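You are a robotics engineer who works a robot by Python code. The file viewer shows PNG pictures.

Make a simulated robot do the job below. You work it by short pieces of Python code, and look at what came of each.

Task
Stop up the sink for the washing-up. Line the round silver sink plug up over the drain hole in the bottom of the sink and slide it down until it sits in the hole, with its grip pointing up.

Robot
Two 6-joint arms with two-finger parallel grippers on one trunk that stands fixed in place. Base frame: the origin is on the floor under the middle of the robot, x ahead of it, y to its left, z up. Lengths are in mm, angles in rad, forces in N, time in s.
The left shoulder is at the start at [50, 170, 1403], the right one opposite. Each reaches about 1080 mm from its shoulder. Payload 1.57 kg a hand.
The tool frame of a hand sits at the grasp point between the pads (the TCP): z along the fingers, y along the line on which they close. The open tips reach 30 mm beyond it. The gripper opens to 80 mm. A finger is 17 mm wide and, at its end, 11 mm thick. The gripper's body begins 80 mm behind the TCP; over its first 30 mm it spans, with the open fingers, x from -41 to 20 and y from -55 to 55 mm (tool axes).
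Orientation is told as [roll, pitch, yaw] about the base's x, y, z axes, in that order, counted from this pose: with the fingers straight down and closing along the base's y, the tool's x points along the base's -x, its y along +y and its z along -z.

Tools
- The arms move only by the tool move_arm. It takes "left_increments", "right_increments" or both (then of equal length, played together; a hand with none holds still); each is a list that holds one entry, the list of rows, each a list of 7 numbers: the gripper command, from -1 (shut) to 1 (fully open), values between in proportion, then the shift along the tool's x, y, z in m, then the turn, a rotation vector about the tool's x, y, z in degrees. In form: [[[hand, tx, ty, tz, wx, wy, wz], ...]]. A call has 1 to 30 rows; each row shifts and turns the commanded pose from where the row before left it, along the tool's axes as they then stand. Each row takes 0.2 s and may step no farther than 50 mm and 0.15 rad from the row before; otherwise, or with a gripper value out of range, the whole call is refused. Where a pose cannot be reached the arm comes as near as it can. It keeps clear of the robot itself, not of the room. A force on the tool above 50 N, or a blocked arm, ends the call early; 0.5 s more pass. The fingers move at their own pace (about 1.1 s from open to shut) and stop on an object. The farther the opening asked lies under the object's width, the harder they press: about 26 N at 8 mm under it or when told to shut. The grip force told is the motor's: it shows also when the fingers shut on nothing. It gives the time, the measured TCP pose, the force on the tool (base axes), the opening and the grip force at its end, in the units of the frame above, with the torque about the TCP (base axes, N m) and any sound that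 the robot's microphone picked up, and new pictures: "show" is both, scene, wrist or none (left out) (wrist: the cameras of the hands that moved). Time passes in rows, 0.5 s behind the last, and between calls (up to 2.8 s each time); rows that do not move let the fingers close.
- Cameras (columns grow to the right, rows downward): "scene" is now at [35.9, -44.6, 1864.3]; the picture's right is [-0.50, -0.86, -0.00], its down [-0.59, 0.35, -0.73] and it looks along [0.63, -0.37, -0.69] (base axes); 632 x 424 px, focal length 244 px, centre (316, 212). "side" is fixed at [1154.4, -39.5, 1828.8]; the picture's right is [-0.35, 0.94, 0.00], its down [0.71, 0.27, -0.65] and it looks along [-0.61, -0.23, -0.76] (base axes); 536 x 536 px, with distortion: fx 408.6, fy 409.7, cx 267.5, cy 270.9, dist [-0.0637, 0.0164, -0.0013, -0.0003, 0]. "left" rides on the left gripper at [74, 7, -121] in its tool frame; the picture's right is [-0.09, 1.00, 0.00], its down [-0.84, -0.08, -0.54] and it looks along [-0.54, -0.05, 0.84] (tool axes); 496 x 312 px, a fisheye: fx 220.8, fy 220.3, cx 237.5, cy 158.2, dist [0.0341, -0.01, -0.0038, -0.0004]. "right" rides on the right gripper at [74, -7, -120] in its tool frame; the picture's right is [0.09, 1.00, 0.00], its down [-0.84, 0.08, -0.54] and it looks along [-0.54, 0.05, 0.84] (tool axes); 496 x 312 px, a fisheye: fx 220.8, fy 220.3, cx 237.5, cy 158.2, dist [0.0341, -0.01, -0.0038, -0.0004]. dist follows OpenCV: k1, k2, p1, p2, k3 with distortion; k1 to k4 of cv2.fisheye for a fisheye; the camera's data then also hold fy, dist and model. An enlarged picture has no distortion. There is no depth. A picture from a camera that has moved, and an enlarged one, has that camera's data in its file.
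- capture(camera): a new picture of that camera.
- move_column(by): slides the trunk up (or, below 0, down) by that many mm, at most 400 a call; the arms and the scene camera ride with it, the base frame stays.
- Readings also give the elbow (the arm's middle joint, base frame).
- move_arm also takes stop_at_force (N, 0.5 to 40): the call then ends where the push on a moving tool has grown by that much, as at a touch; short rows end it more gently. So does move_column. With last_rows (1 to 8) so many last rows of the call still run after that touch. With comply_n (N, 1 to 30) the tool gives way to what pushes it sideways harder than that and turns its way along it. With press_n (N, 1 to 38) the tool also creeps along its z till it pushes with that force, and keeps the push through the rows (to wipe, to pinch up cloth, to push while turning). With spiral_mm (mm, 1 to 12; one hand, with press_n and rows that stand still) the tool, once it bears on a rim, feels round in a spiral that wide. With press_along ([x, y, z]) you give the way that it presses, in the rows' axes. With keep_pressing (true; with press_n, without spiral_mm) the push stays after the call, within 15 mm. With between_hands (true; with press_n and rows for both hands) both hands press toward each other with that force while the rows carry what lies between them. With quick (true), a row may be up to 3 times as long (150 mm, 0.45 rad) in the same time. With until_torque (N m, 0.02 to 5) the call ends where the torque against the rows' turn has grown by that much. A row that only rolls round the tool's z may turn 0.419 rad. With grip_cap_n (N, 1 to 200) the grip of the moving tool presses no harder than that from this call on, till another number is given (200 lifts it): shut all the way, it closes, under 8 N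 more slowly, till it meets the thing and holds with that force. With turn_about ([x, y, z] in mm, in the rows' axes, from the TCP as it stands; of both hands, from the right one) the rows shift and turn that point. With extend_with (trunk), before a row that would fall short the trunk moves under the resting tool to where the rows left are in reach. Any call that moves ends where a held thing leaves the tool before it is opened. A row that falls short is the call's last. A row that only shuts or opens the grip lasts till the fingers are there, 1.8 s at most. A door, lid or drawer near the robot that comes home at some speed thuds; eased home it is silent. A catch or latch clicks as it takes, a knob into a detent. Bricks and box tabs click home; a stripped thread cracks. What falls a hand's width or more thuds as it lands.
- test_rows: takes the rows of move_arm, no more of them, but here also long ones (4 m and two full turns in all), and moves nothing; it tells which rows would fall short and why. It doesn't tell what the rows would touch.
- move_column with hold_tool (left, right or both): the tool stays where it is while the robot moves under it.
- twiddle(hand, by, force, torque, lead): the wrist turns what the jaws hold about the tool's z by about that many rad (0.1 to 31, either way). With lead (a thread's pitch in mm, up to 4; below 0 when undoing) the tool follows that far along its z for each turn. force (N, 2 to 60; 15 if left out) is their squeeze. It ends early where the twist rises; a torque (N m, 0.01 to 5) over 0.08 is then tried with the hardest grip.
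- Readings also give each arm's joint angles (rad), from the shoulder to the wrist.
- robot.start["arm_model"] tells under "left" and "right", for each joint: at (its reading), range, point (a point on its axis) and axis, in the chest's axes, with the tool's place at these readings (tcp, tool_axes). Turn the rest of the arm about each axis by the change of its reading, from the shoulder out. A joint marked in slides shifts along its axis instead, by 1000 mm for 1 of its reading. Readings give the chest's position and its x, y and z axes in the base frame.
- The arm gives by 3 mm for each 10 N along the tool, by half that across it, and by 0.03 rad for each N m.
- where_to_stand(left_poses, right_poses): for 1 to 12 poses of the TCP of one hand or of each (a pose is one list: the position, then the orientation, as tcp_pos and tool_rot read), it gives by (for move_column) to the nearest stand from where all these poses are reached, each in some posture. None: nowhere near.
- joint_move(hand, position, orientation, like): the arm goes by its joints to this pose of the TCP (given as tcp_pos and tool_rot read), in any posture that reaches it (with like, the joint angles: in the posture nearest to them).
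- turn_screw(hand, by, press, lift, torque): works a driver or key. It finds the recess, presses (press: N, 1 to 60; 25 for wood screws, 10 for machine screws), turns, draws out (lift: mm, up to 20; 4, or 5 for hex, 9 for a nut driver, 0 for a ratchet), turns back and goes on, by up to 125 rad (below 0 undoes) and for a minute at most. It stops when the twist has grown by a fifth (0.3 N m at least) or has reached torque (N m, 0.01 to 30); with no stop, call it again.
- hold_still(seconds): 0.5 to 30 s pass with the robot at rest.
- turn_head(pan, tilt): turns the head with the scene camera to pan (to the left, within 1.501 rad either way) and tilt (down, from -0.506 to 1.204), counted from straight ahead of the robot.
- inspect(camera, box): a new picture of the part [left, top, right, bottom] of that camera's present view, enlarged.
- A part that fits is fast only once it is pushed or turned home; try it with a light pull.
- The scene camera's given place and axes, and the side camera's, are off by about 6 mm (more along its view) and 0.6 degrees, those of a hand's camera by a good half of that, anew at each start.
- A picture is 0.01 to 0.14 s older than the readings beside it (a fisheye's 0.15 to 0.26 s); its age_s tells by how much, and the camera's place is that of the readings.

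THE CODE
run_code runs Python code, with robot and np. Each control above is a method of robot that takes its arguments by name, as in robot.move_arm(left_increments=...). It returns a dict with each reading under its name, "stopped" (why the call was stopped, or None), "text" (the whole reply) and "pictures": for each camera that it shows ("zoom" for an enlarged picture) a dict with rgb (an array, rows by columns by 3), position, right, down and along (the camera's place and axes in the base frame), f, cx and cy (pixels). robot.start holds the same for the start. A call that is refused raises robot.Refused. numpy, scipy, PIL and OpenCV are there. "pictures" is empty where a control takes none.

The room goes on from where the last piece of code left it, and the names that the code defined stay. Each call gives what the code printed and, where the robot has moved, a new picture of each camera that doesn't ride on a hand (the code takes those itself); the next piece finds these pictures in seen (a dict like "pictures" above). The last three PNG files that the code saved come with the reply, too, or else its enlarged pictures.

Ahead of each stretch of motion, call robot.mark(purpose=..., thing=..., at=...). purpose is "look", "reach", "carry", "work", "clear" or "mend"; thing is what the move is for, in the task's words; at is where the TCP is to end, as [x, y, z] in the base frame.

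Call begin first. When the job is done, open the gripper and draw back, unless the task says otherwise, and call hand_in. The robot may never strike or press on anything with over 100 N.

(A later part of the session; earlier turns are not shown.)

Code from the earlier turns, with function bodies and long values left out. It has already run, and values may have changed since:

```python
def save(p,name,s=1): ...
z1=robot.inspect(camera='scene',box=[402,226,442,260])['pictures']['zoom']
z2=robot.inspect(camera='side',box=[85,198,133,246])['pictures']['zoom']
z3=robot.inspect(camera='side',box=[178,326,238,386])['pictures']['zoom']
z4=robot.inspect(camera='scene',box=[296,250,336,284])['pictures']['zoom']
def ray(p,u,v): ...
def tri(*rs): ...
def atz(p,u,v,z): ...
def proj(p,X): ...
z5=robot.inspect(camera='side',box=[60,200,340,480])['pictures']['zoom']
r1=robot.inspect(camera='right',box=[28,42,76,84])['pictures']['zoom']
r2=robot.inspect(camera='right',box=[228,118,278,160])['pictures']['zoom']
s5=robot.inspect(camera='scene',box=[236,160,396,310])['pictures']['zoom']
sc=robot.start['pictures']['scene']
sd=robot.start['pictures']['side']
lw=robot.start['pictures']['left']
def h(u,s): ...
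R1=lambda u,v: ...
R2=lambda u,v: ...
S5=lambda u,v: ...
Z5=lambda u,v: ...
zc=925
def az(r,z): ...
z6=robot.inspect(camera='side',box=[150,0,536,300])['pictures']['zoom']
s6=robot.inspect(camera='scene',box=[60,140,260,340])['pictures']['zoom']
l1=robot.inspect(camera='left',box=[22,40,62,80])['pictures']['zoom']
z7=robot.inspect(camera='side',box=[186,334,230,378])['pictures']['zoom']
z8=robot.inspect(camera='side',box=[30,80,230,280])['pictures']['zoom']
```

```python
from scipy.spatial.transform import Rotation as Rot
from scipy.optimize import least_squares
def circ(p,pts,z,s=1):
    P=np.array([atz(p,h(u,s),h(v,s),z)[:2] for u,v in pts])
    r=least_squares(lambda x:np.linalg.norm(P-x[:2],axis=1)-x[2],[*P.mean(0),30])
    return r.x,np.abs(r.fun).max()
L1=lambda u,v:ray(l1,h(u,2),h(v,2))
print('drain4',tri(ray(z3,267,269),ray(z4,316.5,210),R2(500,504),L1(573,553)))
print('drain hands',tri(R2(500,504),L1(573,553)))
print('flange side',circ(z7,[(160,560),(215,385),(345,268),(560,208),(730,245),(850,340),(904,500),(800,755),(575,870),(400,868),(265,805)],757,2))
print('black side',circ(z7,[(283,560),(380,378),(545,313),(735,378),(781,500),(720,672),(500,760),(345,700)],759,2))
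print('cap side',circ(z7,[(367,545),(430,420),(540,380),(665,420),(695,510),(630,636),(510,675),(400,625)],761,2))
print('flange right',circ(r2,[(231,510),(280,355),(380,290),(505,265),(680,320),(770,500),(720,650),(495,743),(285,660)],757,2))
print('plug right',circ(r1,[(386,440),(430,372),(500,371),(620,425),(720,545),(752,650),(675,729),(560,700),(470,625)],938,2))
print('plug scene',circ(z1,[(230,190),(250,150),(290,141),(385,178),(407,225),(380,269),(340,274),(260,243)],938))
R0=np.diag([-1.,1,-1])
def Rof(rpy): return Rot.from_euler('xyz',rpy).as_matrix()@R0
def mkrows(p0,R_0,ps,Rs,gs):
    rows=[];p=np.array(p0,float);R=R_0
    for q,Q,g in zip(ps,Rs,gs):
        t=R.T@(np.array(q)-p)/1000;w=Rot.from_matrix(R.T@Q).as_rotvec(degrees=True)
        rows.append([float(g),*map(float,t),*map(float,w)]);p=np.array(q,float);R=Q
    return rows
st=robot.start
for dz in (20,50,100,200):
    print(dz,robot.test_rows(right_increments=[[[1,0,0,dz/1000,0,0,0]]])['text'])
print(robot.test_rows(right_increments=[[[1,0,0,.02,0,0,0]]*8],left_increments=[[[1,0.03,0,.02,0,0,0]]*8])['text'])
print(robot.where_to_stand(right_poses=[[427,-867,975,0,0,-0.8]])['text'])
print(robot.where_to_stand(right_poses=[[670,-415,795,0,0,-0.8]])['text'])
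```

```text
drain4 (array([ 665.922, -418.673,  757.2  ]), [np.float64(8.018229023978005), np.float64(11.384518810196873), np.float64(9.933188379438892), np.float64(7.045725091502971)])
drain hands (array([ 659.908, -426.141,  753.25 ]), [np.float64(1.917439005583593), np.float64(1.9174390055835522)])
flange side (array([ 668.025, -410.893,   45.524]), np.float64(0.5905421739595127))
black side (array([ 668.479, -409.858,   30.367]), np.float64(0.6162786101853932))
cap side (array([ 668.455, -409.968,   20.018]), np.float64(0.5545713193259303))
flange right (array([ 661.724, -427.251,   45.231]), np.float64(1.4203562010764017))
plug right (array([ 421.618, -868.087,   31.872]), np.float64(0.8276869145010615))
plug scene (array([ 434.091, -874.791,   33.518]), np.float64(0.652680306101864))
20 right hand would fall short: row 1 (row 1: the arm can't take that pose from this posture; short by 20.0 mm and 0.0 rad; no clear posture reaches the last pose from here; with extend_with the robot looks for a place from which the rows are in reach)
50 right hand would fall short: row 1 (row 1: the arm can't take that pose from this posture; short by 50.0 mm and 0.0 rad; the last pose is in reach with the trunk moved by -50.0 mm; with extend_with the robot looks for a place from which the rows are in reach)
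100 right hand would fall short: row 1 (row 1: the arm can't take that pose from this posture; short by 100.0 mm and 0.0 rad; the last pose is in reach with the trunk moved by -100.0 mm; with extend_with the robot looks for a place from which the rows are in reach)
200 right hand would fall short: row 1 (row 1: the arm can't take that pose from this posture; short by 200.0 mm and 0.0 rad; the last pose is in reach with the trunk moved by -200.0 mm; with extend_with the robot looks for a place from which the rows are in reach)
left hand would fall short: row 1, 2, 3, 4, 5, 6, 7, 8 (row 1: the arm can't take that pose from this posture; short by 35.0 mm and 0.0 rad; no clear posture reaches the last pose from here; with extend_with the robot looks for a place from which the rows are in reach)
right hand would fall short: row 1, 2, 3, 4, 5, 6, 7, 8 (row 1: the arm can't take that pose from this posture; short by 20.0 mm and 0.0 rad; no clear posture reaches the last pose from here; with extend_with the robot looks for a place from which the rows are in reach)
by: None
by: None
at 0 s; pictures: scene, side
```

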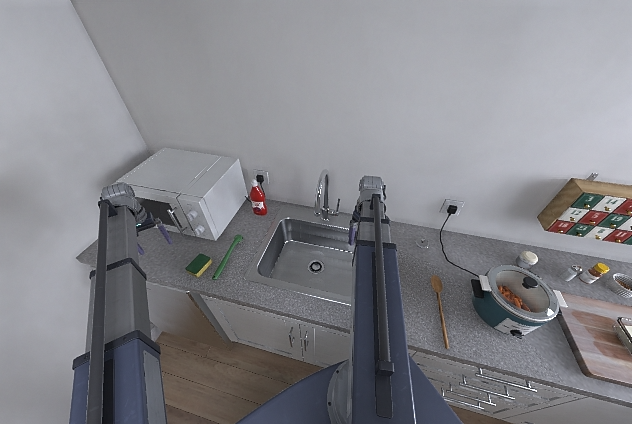

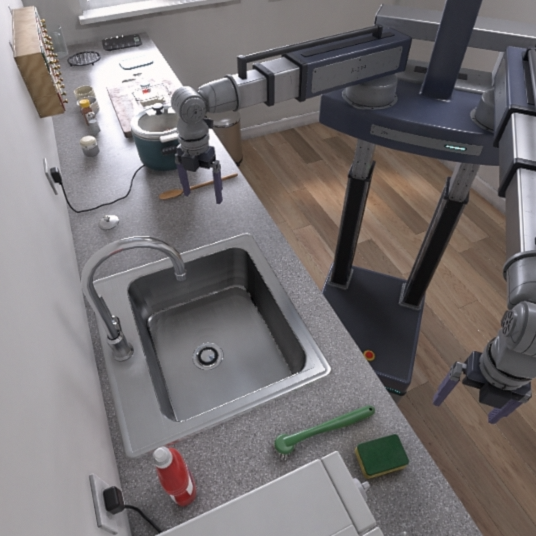

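```python
print(robot.where_to_stand(right_poses=[[427,-867,982,0,0,-0.8]])['text'])
print(robot.where_to_stand(right_poses=[[665,-420,782,0,0,-0.8]])['text'])
def ease(n): return (1-np.cos(np.pi*np.arange(1,n+1)/n))/2
def line(st,hand,p1,yaw1,g0,g1,n):
    p0=np.array(st[hand+'_tcp_pos'],float);Ra=Rof(st[hand+'_tool_rot']);Rb=Rof([0,0,yaw1])
    p1=np.array(list(p1)+[p0[2]] if len(p1)==2 else p1,float)
    w=Rot.from_matrix(Ra.T@Rb).as_rotvec();e=ease(n)
    return mkrows(p0,Ra,[p0+(p1-p0)*s for s in e],[Ra@Rot.from_rotvec(w*s).as_matrix() for s in e],[g0+(g1-g0)*s for s in e])
rr=line(st,'right',[424,-868],-0.8,1,0.1,14)
ll=line(st,'left',[540,169],0,1,1,14)
t=robot.test_rows(right_increments=[rr],left_increments=[ll]);print(t['text'])
if 'short' not in t['text']:
    robot.mark(purpose='reach',thing='sink plug',at=[424,-868,977])
    st=robot.move_arm(right_increments=[rr],left_increments=[ll],show='wrist');print(st['text'])
    pa=robot.capture(camera='right')['pictures']['right'];save(pa,'a.png',2)
    u,v=proj(pa,[424,-868,945])[0]
    za=robot.inspect(camera='right',box=[int(u-28),int(v-28),int(u+28),int(v+28)])['pictures']['zoom'];save(za,'za.png',2)
```

```text
by: -200.0
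by: -400.0
every row is in reach
time_s: 3.5
left_tcp_pos: [541.4, 169.0, 1182.1]
left_tool_rot: [0.0, 0.0, -0.001]
left_contact_force: [0.5, -0.4, 0.6]
left_torque: [-0.03, -0.02, 0.01]
left_width: 79.9
left_gripper_force: 0.0
left_joint angles: [0.0, 0.0, 0.031, 0.059, 0.0, -1.571, 0.0]
left_elbow: [442.8, 169.9, 1402.2]
right_tcp_pos: [424.4, -868.6, 1181.0]
right_tool_rot: [0.003, 0.005, -0.801]
right_contact_force: [0.4, 0.5, -0.5]
right_torque: [0.01, 0.01, -0.02]
right_width: 44.0
right_gripper_force: 0.2
right_joint angles: [1.079, 0.0, 0.199, 0.192, 0.002, -1.576, -0.276]
right_elbow: [376.3, -783.6, 1404.2]
left joints allow a turn about the tool's z of: [2.967, -2.967]
right joints allow a turn about the tool's z of: [3.142, -2.618]
trunk travel left (down, up): [-908.0, 62.0]
chest position: [0.4, -1.5, 1402.2]
chest axes: [[1.0, 0.0, -0.0001], [0.0, 1.0, 0.001], [0.0001, -0.001, 1.0]]
head pan, tilt: [-0.527, 0.757]
at 3 s; pictures: scene, side, a.png, za.png
```

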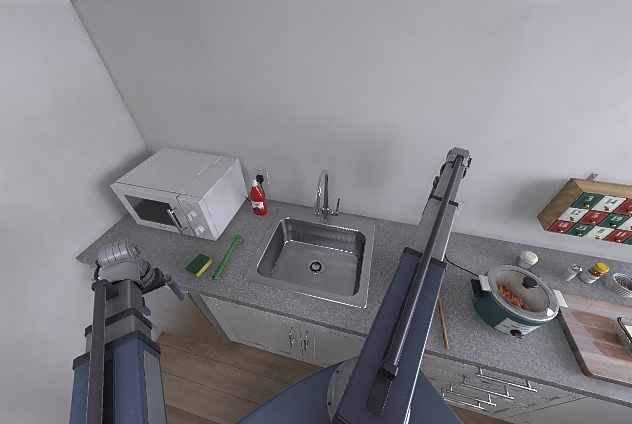

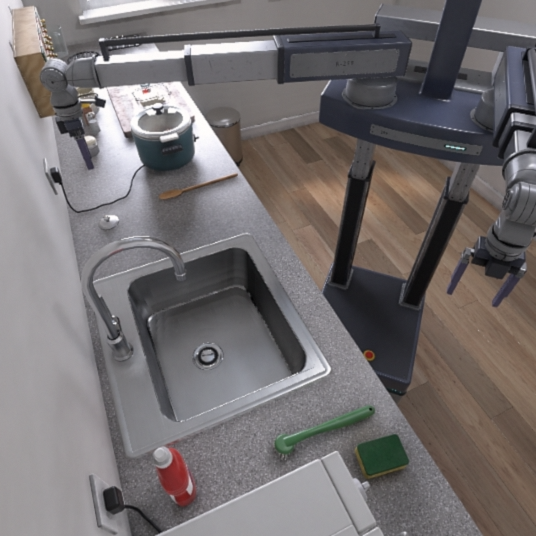

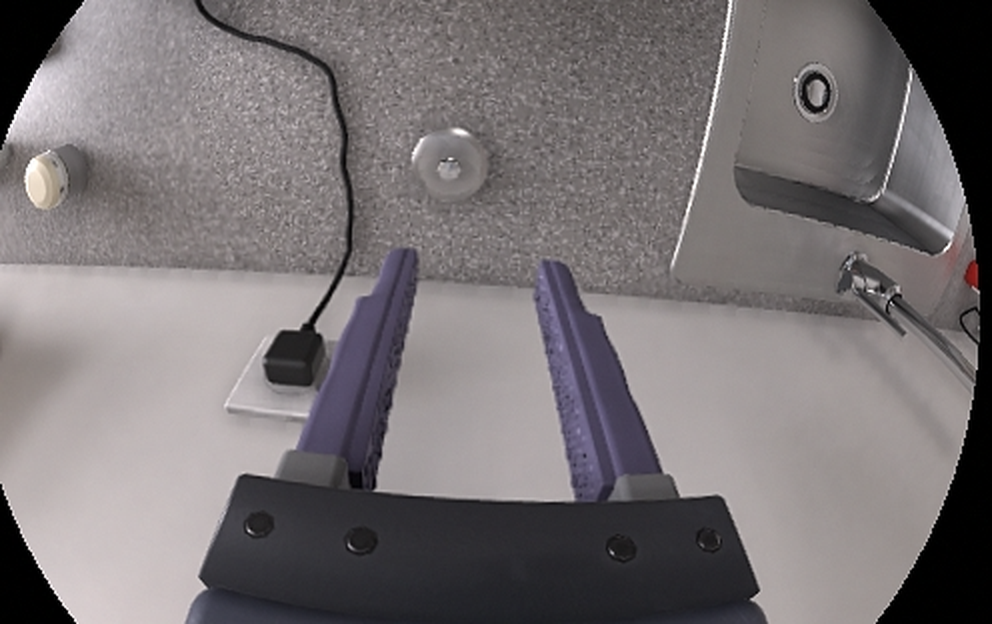

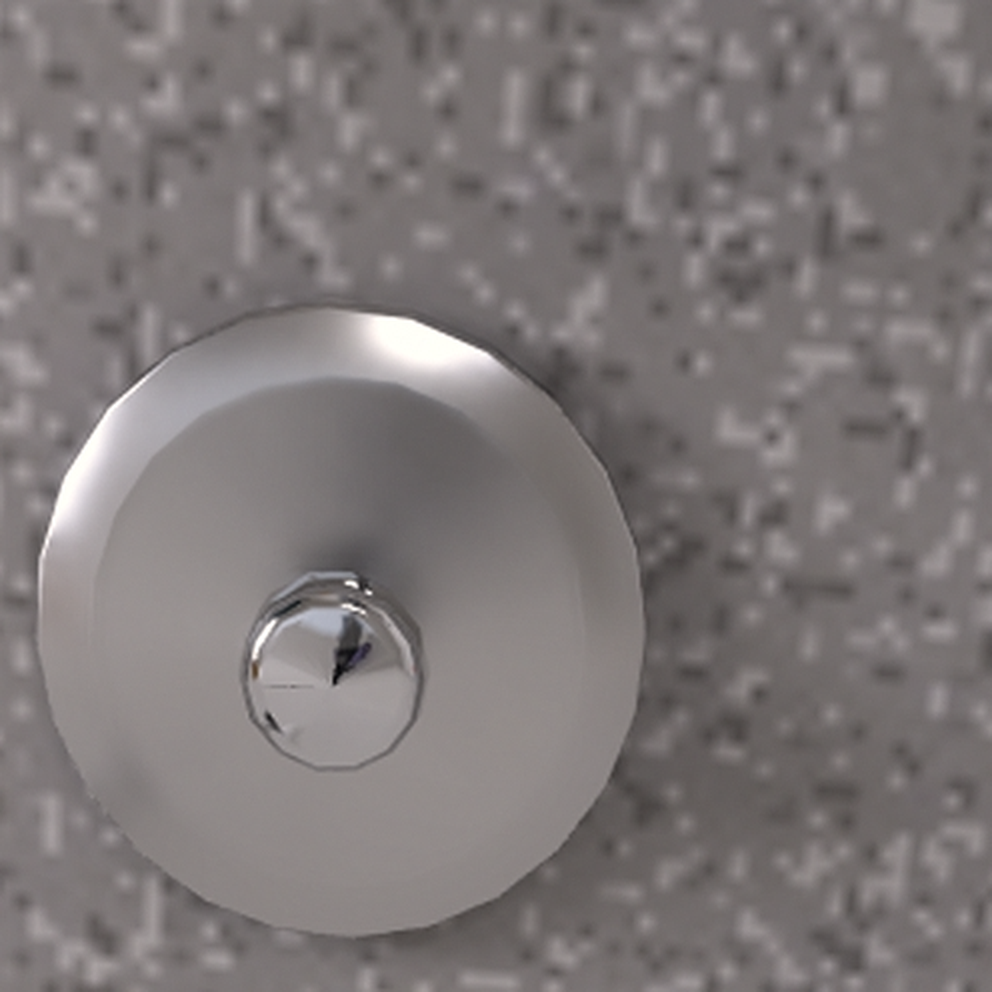

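```python
print({a:b for a,b in za.items() if a!='rgb'},u,v)
ZA=lambda u,v:ray(za,h(u,2),h(v,2))
print('knob',tri(R1(470,562),ZA(333,686)), az(ZA(333,686),960))
print('plug',circ(za,[(39,580),(107,406),(245,318),(410,318),(605,470),(643,630),(580,818),(355,936),(140,850)],938,2))
print(atz(pa,h(450,2),h(163,2),938))
zb=robot.inspect(camera='right',box=[388,26,428,66])['pictures']['zoom'];save(zb,'zb.png',2)
zc_=robot.inspect(camera='side',box=[20,30,200,240])['pictures']['zoom'];save(zc_,'zc.png',2)
zd=robot.inspect(camera='right',box=[170,95,310,235])['pictures']['zoom'];save(zd,'zd.png',2)
Rt=Rof(st['right_tool_rot']);pt=np.array(st['right_tcp_pos'])
print(Rt.T@(pa['position']-pt),[Rt.T@pa[k] for k in('right','down','along')])
for q in ([8.5,22,30],[-8.5,22,30],[8.5,-22,30],[-8.5,-22,30]): print(q,(proj(zd,pt+Rt@q)+.5)*2-.5,(proj(zc_,pt+Rt@q)+.5)*2-.5)
```

```text
{'position': array([ 369.8, -819. , 1302.9]), 'right': array([0.653, 0.758, 0.004]), 'down': array([ 0.637, -0.552,  0.538]), 'along': array([ 0.41 , -0.349, -0.843]), 'f': 1683.7, 'cx': 268.7, 'cy': 918.0, 'age_s': 0.217} 235.50438439456389 76.92167857445033
knob (array([ 424.611, -893.017,  934.863]), [np.float64(0.014704023999998398), np.float64(0.014704024000134193)]) [ 420.853 -887.96   960.   ]
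plug (array([ 420.803, -888.284,   31.768]), np.float64(0.24565242726972514))
[ 418.929 -887.203  938.   ]
[  74.225   -4.32  -121.544] [array([ 0.09 ,  0.996, -0.001]), array([-0.837,  0.075, -0.542]), array([-0.54 ,  0.049,  0.84 ])]
[8.5, 22, 30] [[656.773 220.804]] [[449.562 713.383]]
[-8.5, 22, 30] [[634.434 352.276]] [[418.584 720.634]]
[8.5, -22, 30] [[264.903 188.128]] [[439.381 672.14 ]]
[-8.5, -22, 30] [[263.312 323.016]] [[409.068 679.074]]
at 3 s; pictures: zb.png, zc.png, zd.png
```

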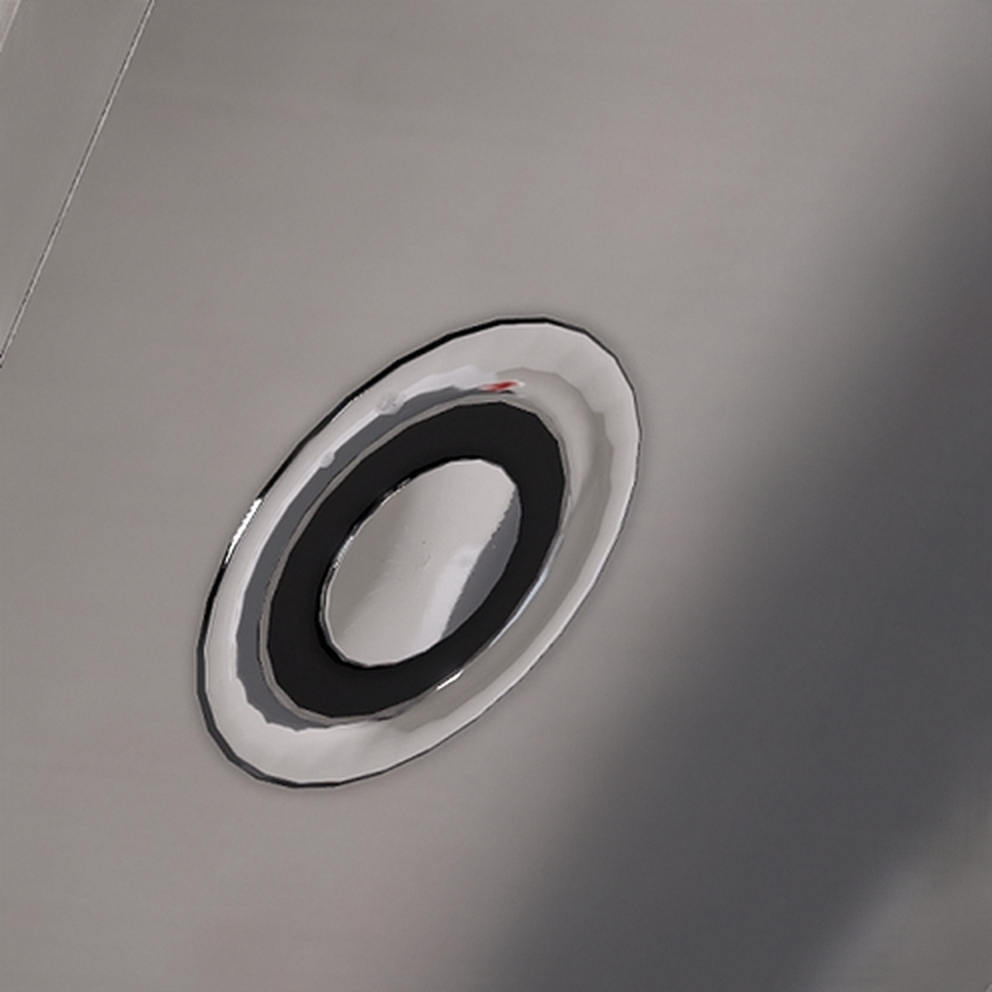

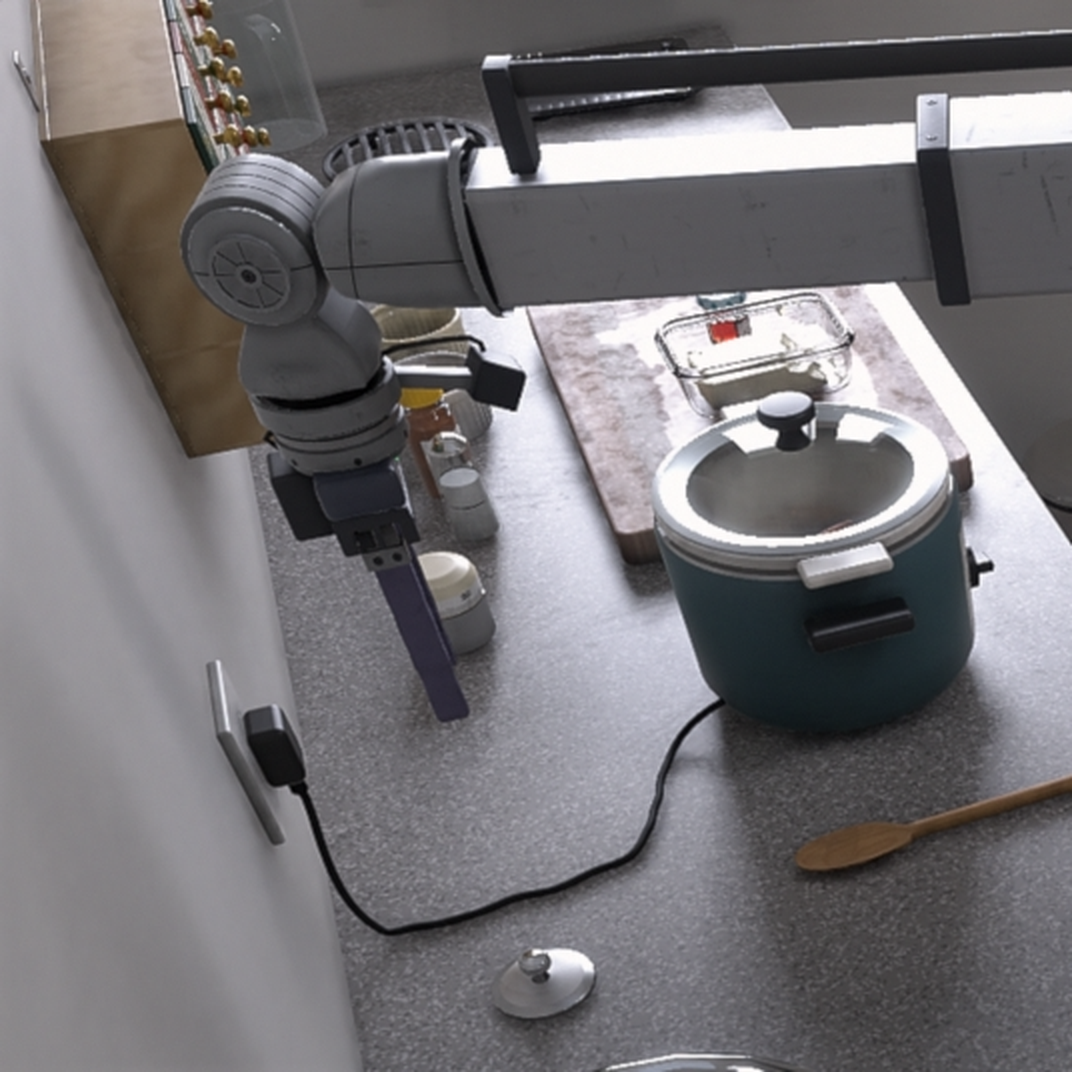

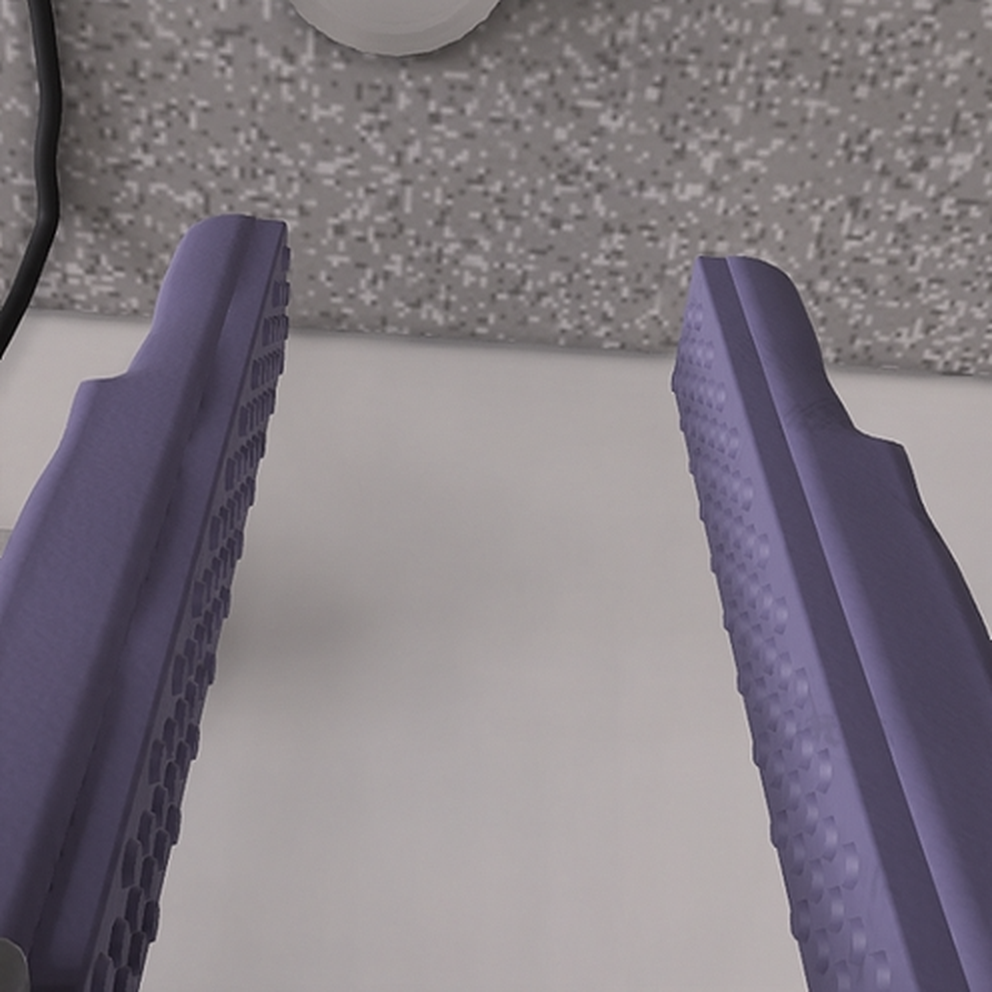

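```python
st1=st; sd1=seen['side']; sc1=seen['scene']
robot.mark(purpose='reach',thing='sink plug',at=[422,-884,972])
st=robot.move_column(by=-160);print(st['text']);st2=st
pb=robot.capture(camera='right')['pictures']['right'];save(pb,'a.png',2)
u,v=proj(pb,[421,-887,942])[0]
ze=robot.inspect(camera='right',box=[int(u-50),int(v-50),int(u+50),int(v+50)])['pictures']['zoom'];save(ze,'ze.png',2)
zf=robot.inspect(camera='side',box=[70,170,140,240])['pictures']['zoom'];save(zf,'zf.png',2)
Rt=Rof(st['right_tool_rot']);pt=np.array(st['right_tcp_pos'])
print(Rt.T@(pb['position']-pt),[Rt.T@pb[k] for k in('right','down','along')])
```

```text
time_s: 5.9
left_tcp_pos: [540.6, 168.3, 1021.9]
left_tool_rot: [0.0, 0.0, -0.001]
left_contact_force: [-0.1, 0.7, -0.7]
left_torque: [0.02, 0.02, -0.03]
left_width: 79.9
left_gripper_force: 0.0
left_joint angles: [-0.002, 0.0, 0.031, 0.059, 0.0, -1.571, 0.002]
left_elbow: [442.0, 168.4, 1244.0]
right_tcp_pos: [423.8, -869.0, 1021.9]
right_tool_rot: [0.003, 0.005, -0.801]
right_contact_force: [-0.1, 0.1, -0.1]
right_torque: [0.04, 0.01, 0.03]
right_width: 44.0
right_gripper_force: 0.1
right_joint angles: [1.079, 0.0, 0.199, 0.192, 0.002, -1.576, -0.276]
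right_elbow: [375.8, -779.6, 1243.3]
trunk travel left (down, up): [-748.0, 222.0]
chest position: [-0.3, -1.5, 1243.4]
chest axes: [[1.0, 0.0, -0.0001], [0.0, 1.0, 0.0009], [0.0001, -0.0009, 1.0]]
head pan, tilt: [-0.527, 0.757]
[  73.778   -5.448 -120.45 ] [array([ 0.089,  0.996, -0.   ]), array([-0.838,  0.075, -0.541]), array([-0.539,  0.048,  0.841])]
at 6 s; pictures: scene, side, a.png, ze.png, zf.png
```

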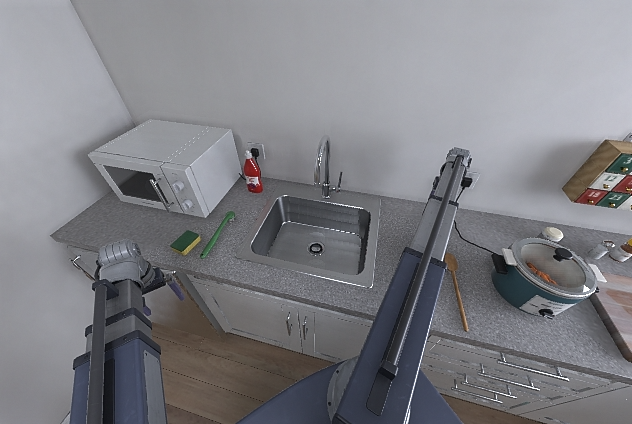

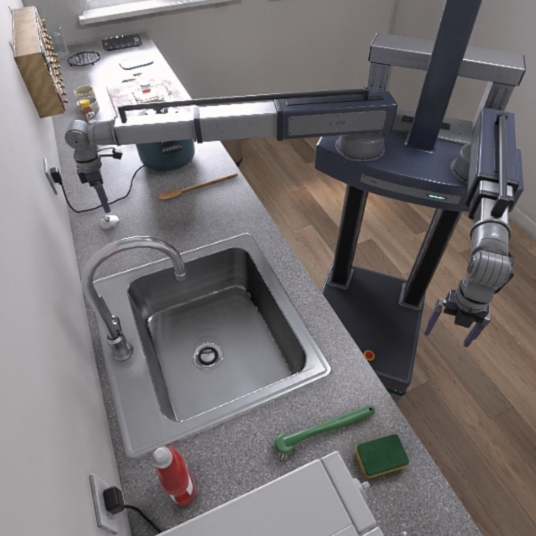

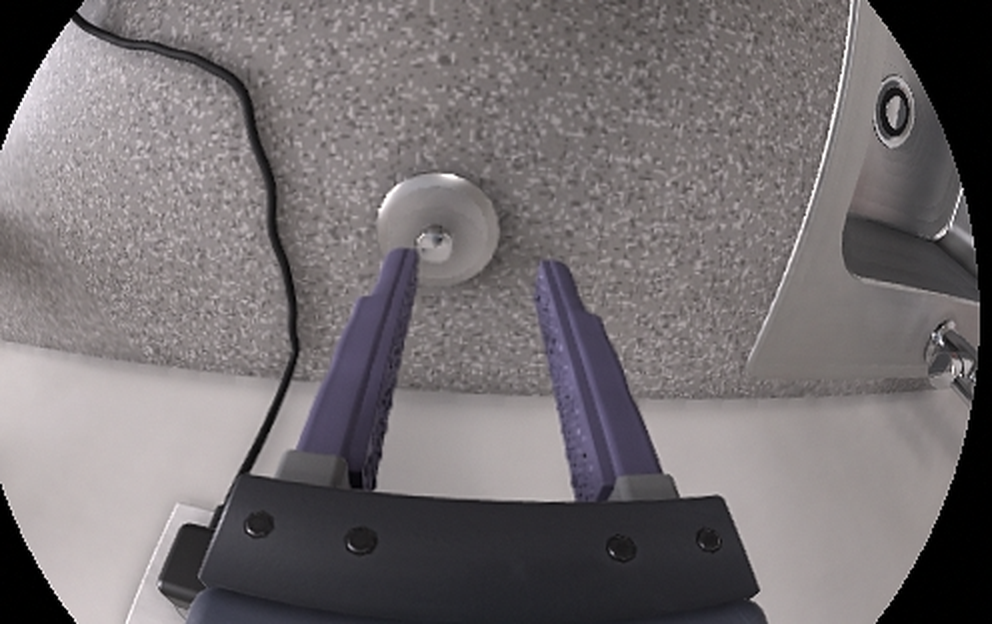

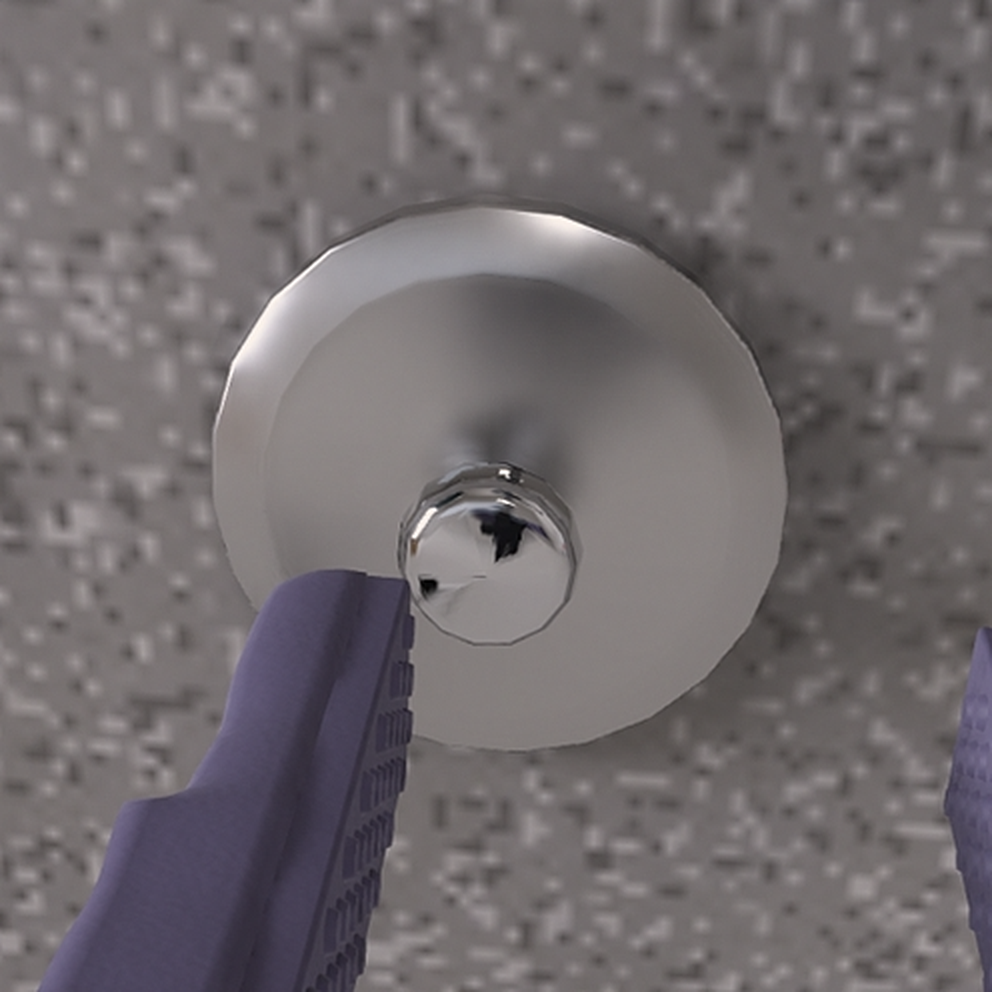

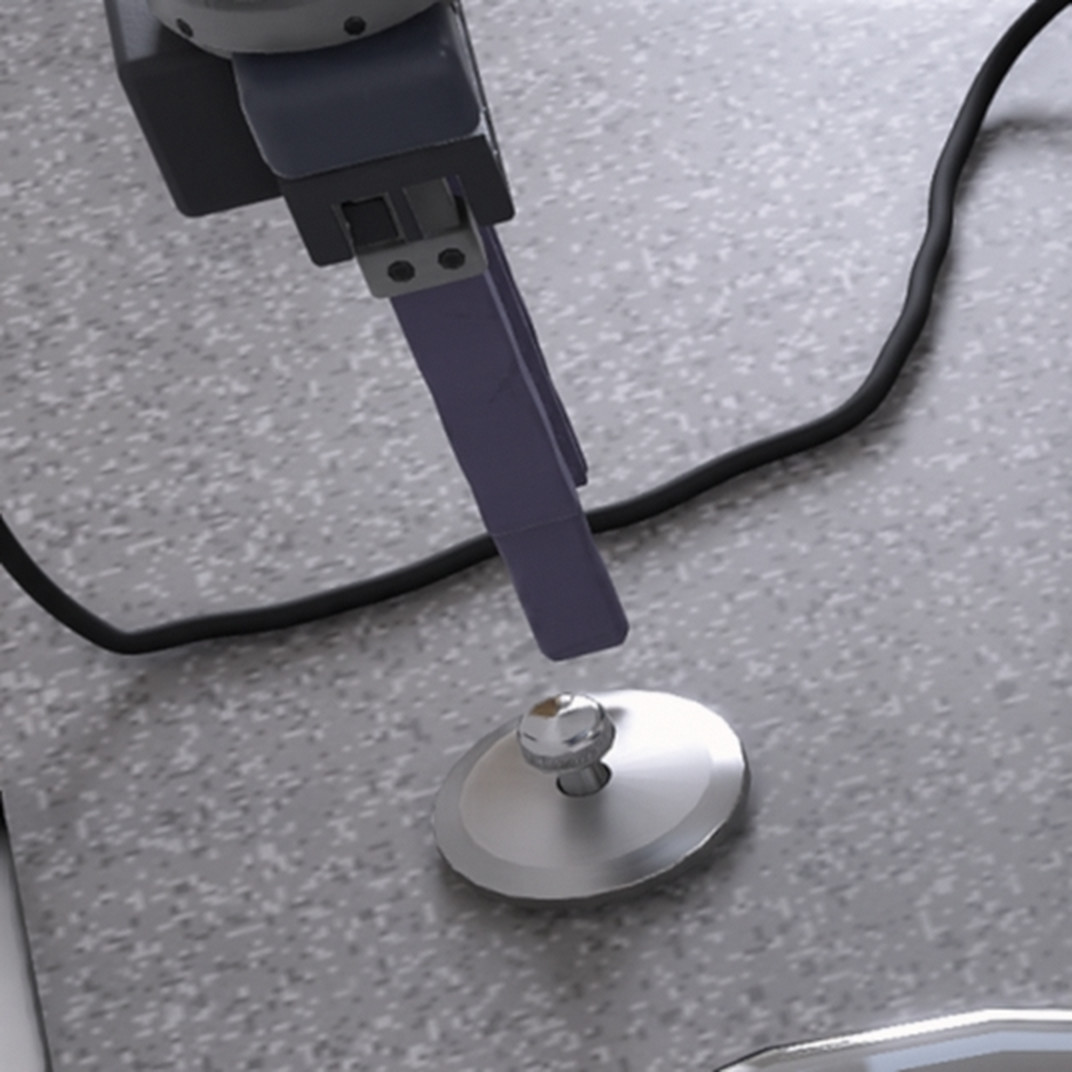

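```python
H=lambda pts,s=2:[(h(u,s),h(v,s)) for u,v in pts]
obs_c=[ # (picture, camera, group, circle, points)
(z7,'side','sd','fl',H([(160,560),(215,385),(345,268),(560,208),(730,245),(850,340),(904,500),(800,755),(575,870),(400,868),(265,805)])),
(r2,'right','r0','fl',H([(231,510),(280,355),(380,290),(505,265),(680,320),(770,500),(720,650),(495,743),(285,660)])),
(zb,'right','r1','fl',H([(196,670),(255,500),(400,358),(530,317),(620,360),(641,450),(585,600),(440,745),(305,787),(215,745)])),
(l1,'left','l0','fl',H([(383,450),(405,387),(470,370),(580,412),(690,502),(762,650),(742,717),(680,735),(570,698),(440,580)])),
(z4,'scene','s0','fl',[(210,207),(240,146),(316,120),(395,148),(423,208),(392,275),(316,301),(240,273)]),
(r1,'right','r0','pl',H([(386,440),(430,372),(500,371),(620,425),(720,545),(752,650),(675,729),(560,700),(470,625)])),
(z1,'scene','s0','pl',[(230,190),(250,150),(290,141),(385,178),(407,225),(380,269),(340,274),(260,243)]),
(za,'right','r1','pl',H([(39,580),(107,406),(245,318),(410,318),(605,470),(643,630),(580,818),(355,936),(140,850)])),
(ze,'right','r2','pl',H([(214,440),(233,364),(330,250),(480,207),(560,215),(700,290),(780,430),(776,575),(680,697),(520,750),(225,555)])),
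(zf,'side','sd','pl',H([(433,820),(465,755),(640,689),(715,715),(747,770),(690,856),(550,899),(462,872)])),
]
obs_p=[(z1,'scene','s0','knob',(332,172)),(z2,'side','sd','knob',(241,215)),(r1,'right','r0','knob',H([(470,562)])[0]),(za,'right','r1','knob',H([(333,686)])[0]),(ze,'right','r2','knob',H([(488,577)])[0])]
def toolpt(s,q): return np.array(s['right_tcp_pos'])+Rof(s['right_tool_rot'])@np.array(q,float)
obs_f=[(zd,'right','r1',toolpt(st1,[8.5,22.5,30]),H([(699,257)])[0]),(zd,'right','r1',toolpt(st1,[8.5,-22.5,30]),H([(287,222)])[0]),(zd,'right','r1',toolpt(st1,[-8.5,22.5,30]),H([(673,385)])[0]),
(ze,'right','r2',toolpt(st2,[8.5,22.5,30]),H([(981,629)])[0]),(ze,'right','r2',toolpt(st2,[8.5,-22.5,30]),H([(407,580)])[0]),(ze,'right','r2',toolpt(st2,[-8.5,22.5,30]),H([(946,808)])[0]),
(zf,'side','sd',toolpt(st2,[0,33,30]),H([(589,653)])[0]),(zc_,'side','sd',toolpt(st1,[0,33,30]),H([(453,719)])[0])]
def fit(extra=None,verbose=True):
    cams=['side','scene','right','left'];groups=sorted({o[2] for o in obs_c+obs_p+obs_f})
    pre_c=[(np.array([ray(o[0],*q)[1] for q in o[4]])) for o in obs_c]
    def cam(x,p,c,g):
        e=x[9+6*cams.index(c):][:6];n=x[33+6*groups.index(g):][:6] if g in groups else np.zeros(6)
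        A=np.stack([p['right'],p['down'],p['along']],1)
        return p['position']+A@e[:3]+n[:3],Rot.from_rotvec(A@e[3:]+n[3:]).as_matrix()
    def res(x):
        out=[]
        for o,D in zip(obs_c,pre_c):
            O,R=cam(x,*o[:3]);C=x[0:4] if o[3]=='pl' else x[5:9]
            d=D@R.T;P=O+d*((C[2]-O[2])/d[:,2])[:,None]
            out+=list((np.linalg.norm(P[:,:2]-C[:2],axis=1)-C[3])/(0.1+np.linalg.norm(O-C[:3])*0.0004))
        for o in obs_p+obs_f:
            O,R=cam(x,*o[:3]);d=R@ray(o[0],*o[4])[1]
            X=x[:3]+[0,0,x[4]] if isinstance(o[3],str) else o[3]
            out+=list(np.cross(X-O,d)/(0.5 if isinstance(o[3],str) else 0.8))
        for i,c in enumerate(cams):
            k=1 if i<2 else 0.6
            out+=list(x[9+6*i:][:6]/(np.array([4,4,6,.007,.007,.007])*k))
        for i,g in enumerate(groups): out+=list(x[33+6*i:][:6]/np.array([.8,.8,.8,.0015,.0015,.0015]))
        if extra: out+=list(extra(x))
        return np.array(out)
    x0=np.zeros(33+6*len(groups));x0[:9]=[422,-885,925,33,22,665,-425,745,45]
    r=least_squares(res,x0,x_scale='jac',loss='soft_l1',f_scale=2.);x=r.x
    sdv=np.sqrt(np.diag(np.linalg.inv(r.jac.T@r.jac)))
    if verbose:
        print('cost',r.cost,len(r.fun));print('plug',x[:5],sdv[:5]);print('drain',x[5:9],sdv[5:9])
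        for i,c in enumerate(cams): print(c,x[9+6*i:][:3],np.degrees(x[12+6*i:][:3]))
        for i,c in enumerate(groups): print(c,x[33+6*i:][:3],np.degrees(x[36+6*i:][:3]))
    def cor(p,c,g=None):
        O,R=cam(x,p,c,g);q=dict(p);q['position']=O
        for k in('right','down','along'): q[k]=R@p[k]
        return q
    return x,cor
X,cor=fit()
ZS=lambda u,v:ray(cor(z5,'side','sd'),h(u,1.7),h(v,1.7));SS=lambda u,v:ray(cor(s5,'scene','s0'),h(u,2),h(v,2))
print('spout tip',tri(SS(638,312),ZS(404,250)))
print('sink corner FL',tri(SS(228,672),ZS(876,548)))
print('tap base',tri(SS(685,335),ZS(216,490)))
print('stem base',tri(ray(cor(z1,'scene','s0'),321,199),ray(cor(z2,'side','sd'),256,258),ray(cor(r1,'right','r0'),h(553,2),h(558,2))))
```

```text
cost 61.977851636946724 192
plug [ 419.837 -893.827  913.321   33.68    21.163] [0.477 0.509 0.929 0.106 0.415]
drain [ 667.003 -430.742  739.415   45.917] [1.568 1.075 1.937 0.13 ]
side [-3.487  0.863 12.291] [-0.159 -0.555  0.247]
scene [3.883 2.62  3.218] [-0.517  0.585  0.355]
right [-2.41  -3.817  1.877] [ 0.011 -0.126 -0.013]
left [ 1.816 -0.108  2.862] [-0.423  0.202  0.05 ]
l0 [ 0.078  0.184 -0.117] [ 0.02  -0.044  0.008]
r0 [-0.214 -0.009 -0.033] [ 0.003  0.005 -0.247]
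r1 [-0.328 -0.537 -0.017] [-0.035  0.015  0.225]
r2 [ 0.144  0.341 -0.208] [ 0.019 -0.007 -0.002]
s0 [-0.095 -0.107 -0.111] [ 0.007  0.019 -0.026]
sd [-0.023 -0.146 -0.139] [-0.019 -0.015  0.005]
spout tip (array([ 678.193, -440.426, 1113.496]), [np.float64(0.5574571365241637), np.float64(0.5574571365244714)])
sink corner FL (array([677.475, -73.162, 910.328]), [np.float64(0.5067308773442591), np.float64(0.5067308773442315)])
tap base (array([ 809.873, -576.163,  903.605]), [np.float64(1.6978631930857158), np.float64(1.6978631930856938)])
stem base (array([ 419.875, -894.19 ,  917.296]), [np.float64(0.13169852091283749), np.float64(0.04645856207426111), np.float64(0.13971898761299)])
at 6 s; pictures: none, as the robot has not moved
```

```python
robot.mark(purpose='reach',thing='sink plug',at=[420,-894,951])
rr=line(st,'right',[419.8,-893.8],-0.8,0.1,0.1,3)
st=robot.move_arm(right_increments=[rr]);print(st['right_tcp_pos'],st['right_tool_rot'],st['stopped'])
st=robot.move_column(by=951.5-st['right_tcp_pos'][2],stop_at_force=4);print(st['text']);st3=st
pc=robot.capture(camera='right')['pictures']['right'];save(pc,'a.png',2)
zg=robot.inspect(camera='right',box=[178,75,298,195])['pictures']['zoom'];save(zg,'zg.png',2)
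zh=robot.inspect(camera='side',box=[82,192,134,244])['pictures']['zoom'];save(zh,'zh.png',2)
print((proj(cor(zg,'right'),X[:3]+[0,0,X[4]])+.5)*2-.5)
```

```text
[420.8, -893.3, 1022.0] [-0.001, -0.004, -0.804] None
time_s: 12.0
left_tcp_pos: [542.1, 169.6, 952.0]
left_tool_rot: [0.0, 0.0, -0.001]
left_contact_force: [0.7, -0.2, -0.5]
left_torque: [-0.01, 0.01, 0.01]
left_width: 79.9
left_gripper_force: 0.1
left_joint angles: [-0.002, 0.0, 0.033, 0.059, 0.0, -1.571, 0.002]
left_elbow: [441.6, 170.4, 1172.4]
right_tcp_pos: [422.6, -892.4, 950.5]
right_tool_rot: [-0.001, -0.004, -0.804]
right_contact_force: [-0.3, 0.1, 1.0]
right_torque: [0.0, -0.03, 0.01]
right_width: 44.0
right_gripper_force: 0.0
right_joint angles: [1.096, 0.0, 0.208, 0.202, -0.002, -1.566, -0.293]
right_elbow: [374.2, -801.0, 1171.6]
trunk travel left (down, up): [-677.0, 293.0]
chest position: [0.2, -1.2, 1171.1]
chest axes: [[1.0, 0.0, -0.0002], [0.0, 1.0, 0.001], [0.0002, -0.001, 1.0]]
head pan, tilt: [-0.527, 0.757]
[[502.16  608.333]]
at 12 s; pictures: scene, side, a.png, zg.png, zh.png
```

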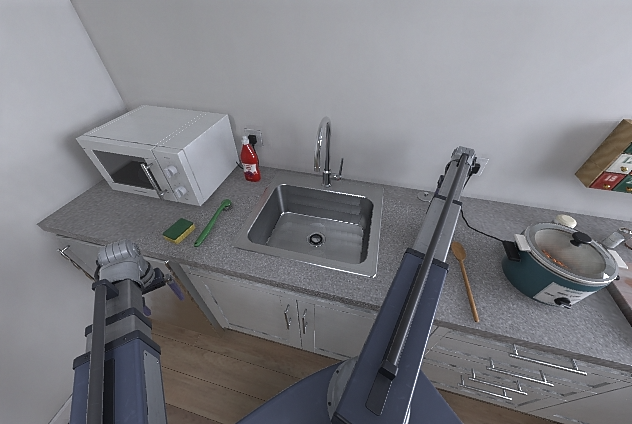

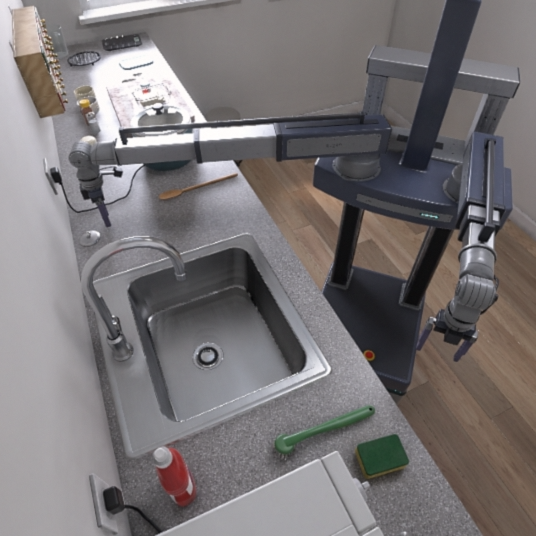

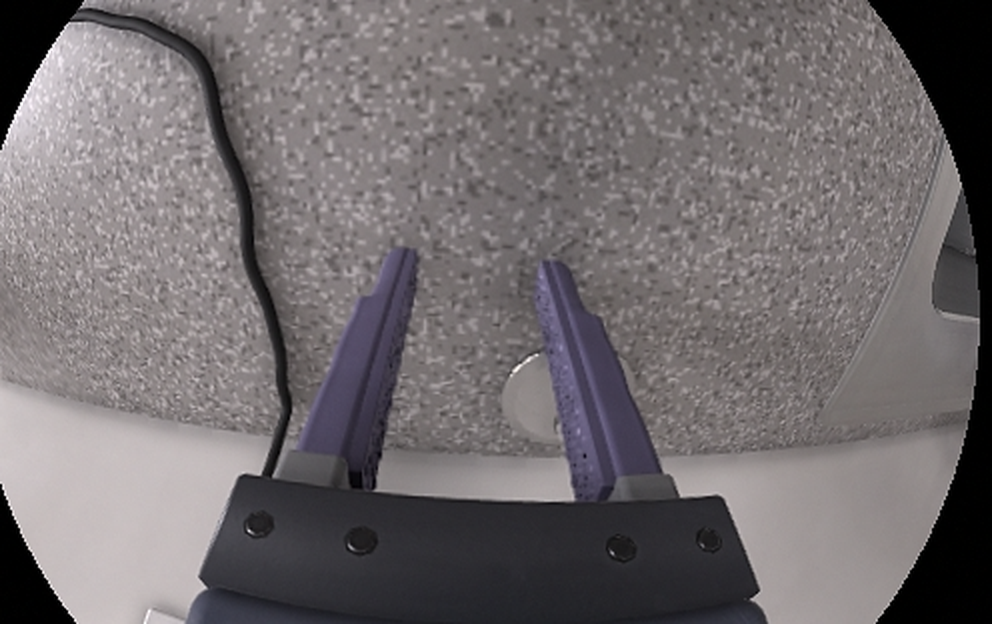

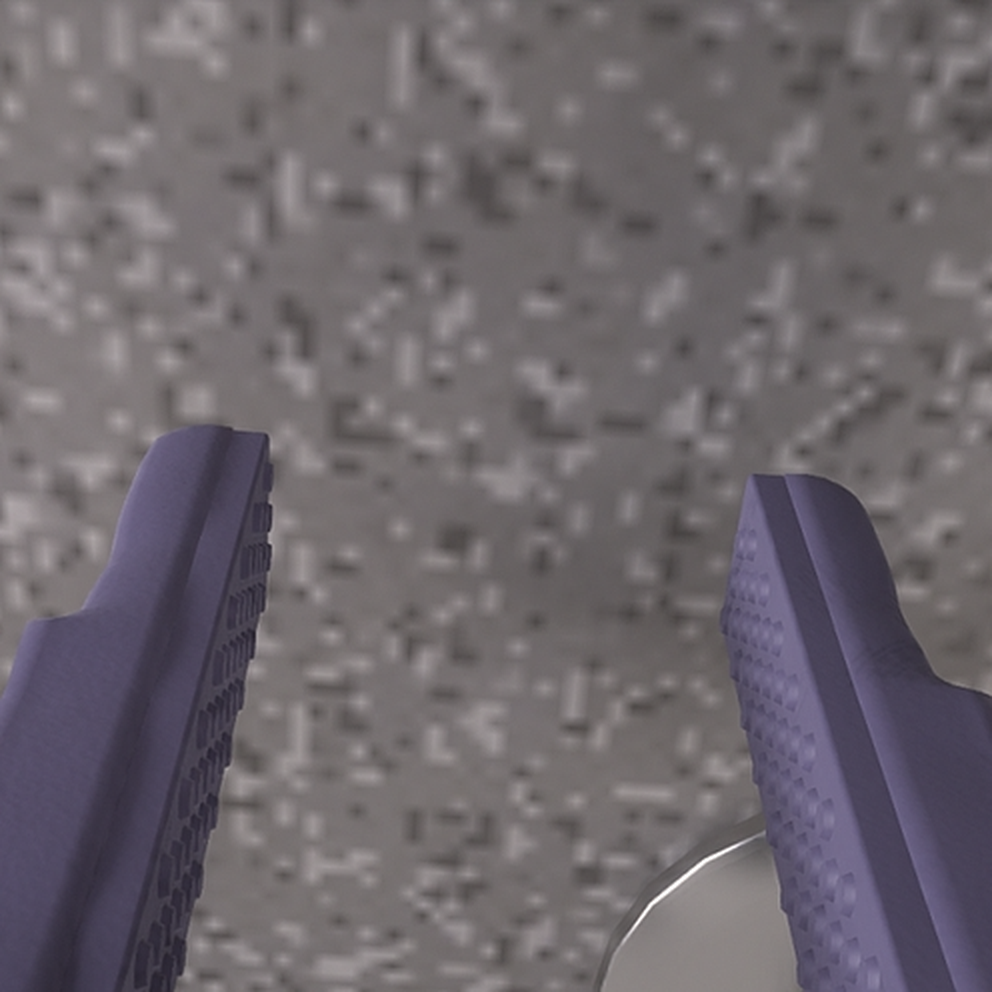

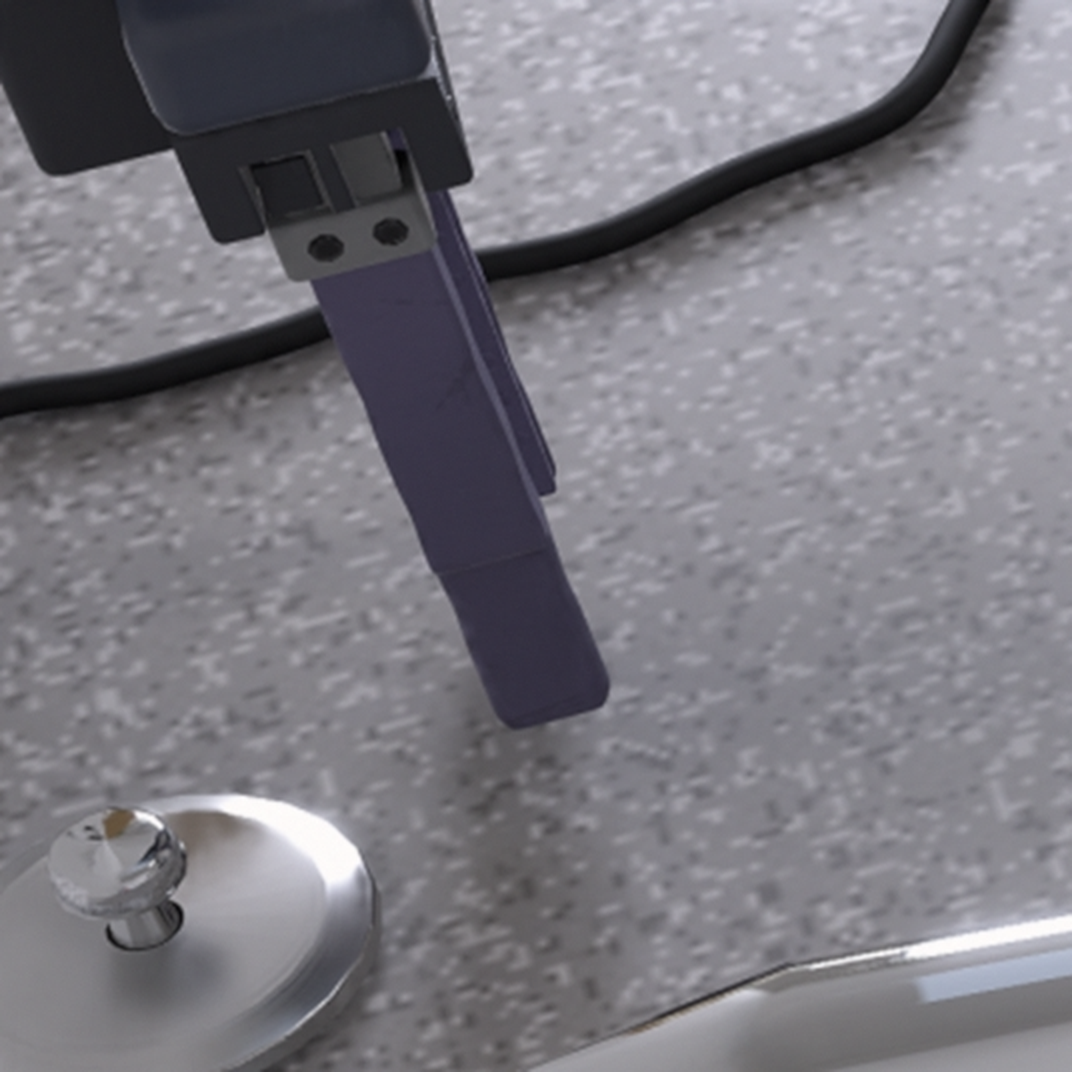

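```python
zi=robot.inspect(camera='side',box=[66,214,114,262])['pictures']['zoom'];save(zi,'zi.png',2)
zj=robot.inspect(camera='scene',box=[404,181,444,211])['pictures']['zoom'];save(zj,'zj.png',2)
zk=robot.inspect(camera='right',box=[235,150,335,250])['pictures']['zoom'];save(zk,'zk.png',2)
```

```text
at 12 s; pictures: zi.png, zj.png, zk.png
```

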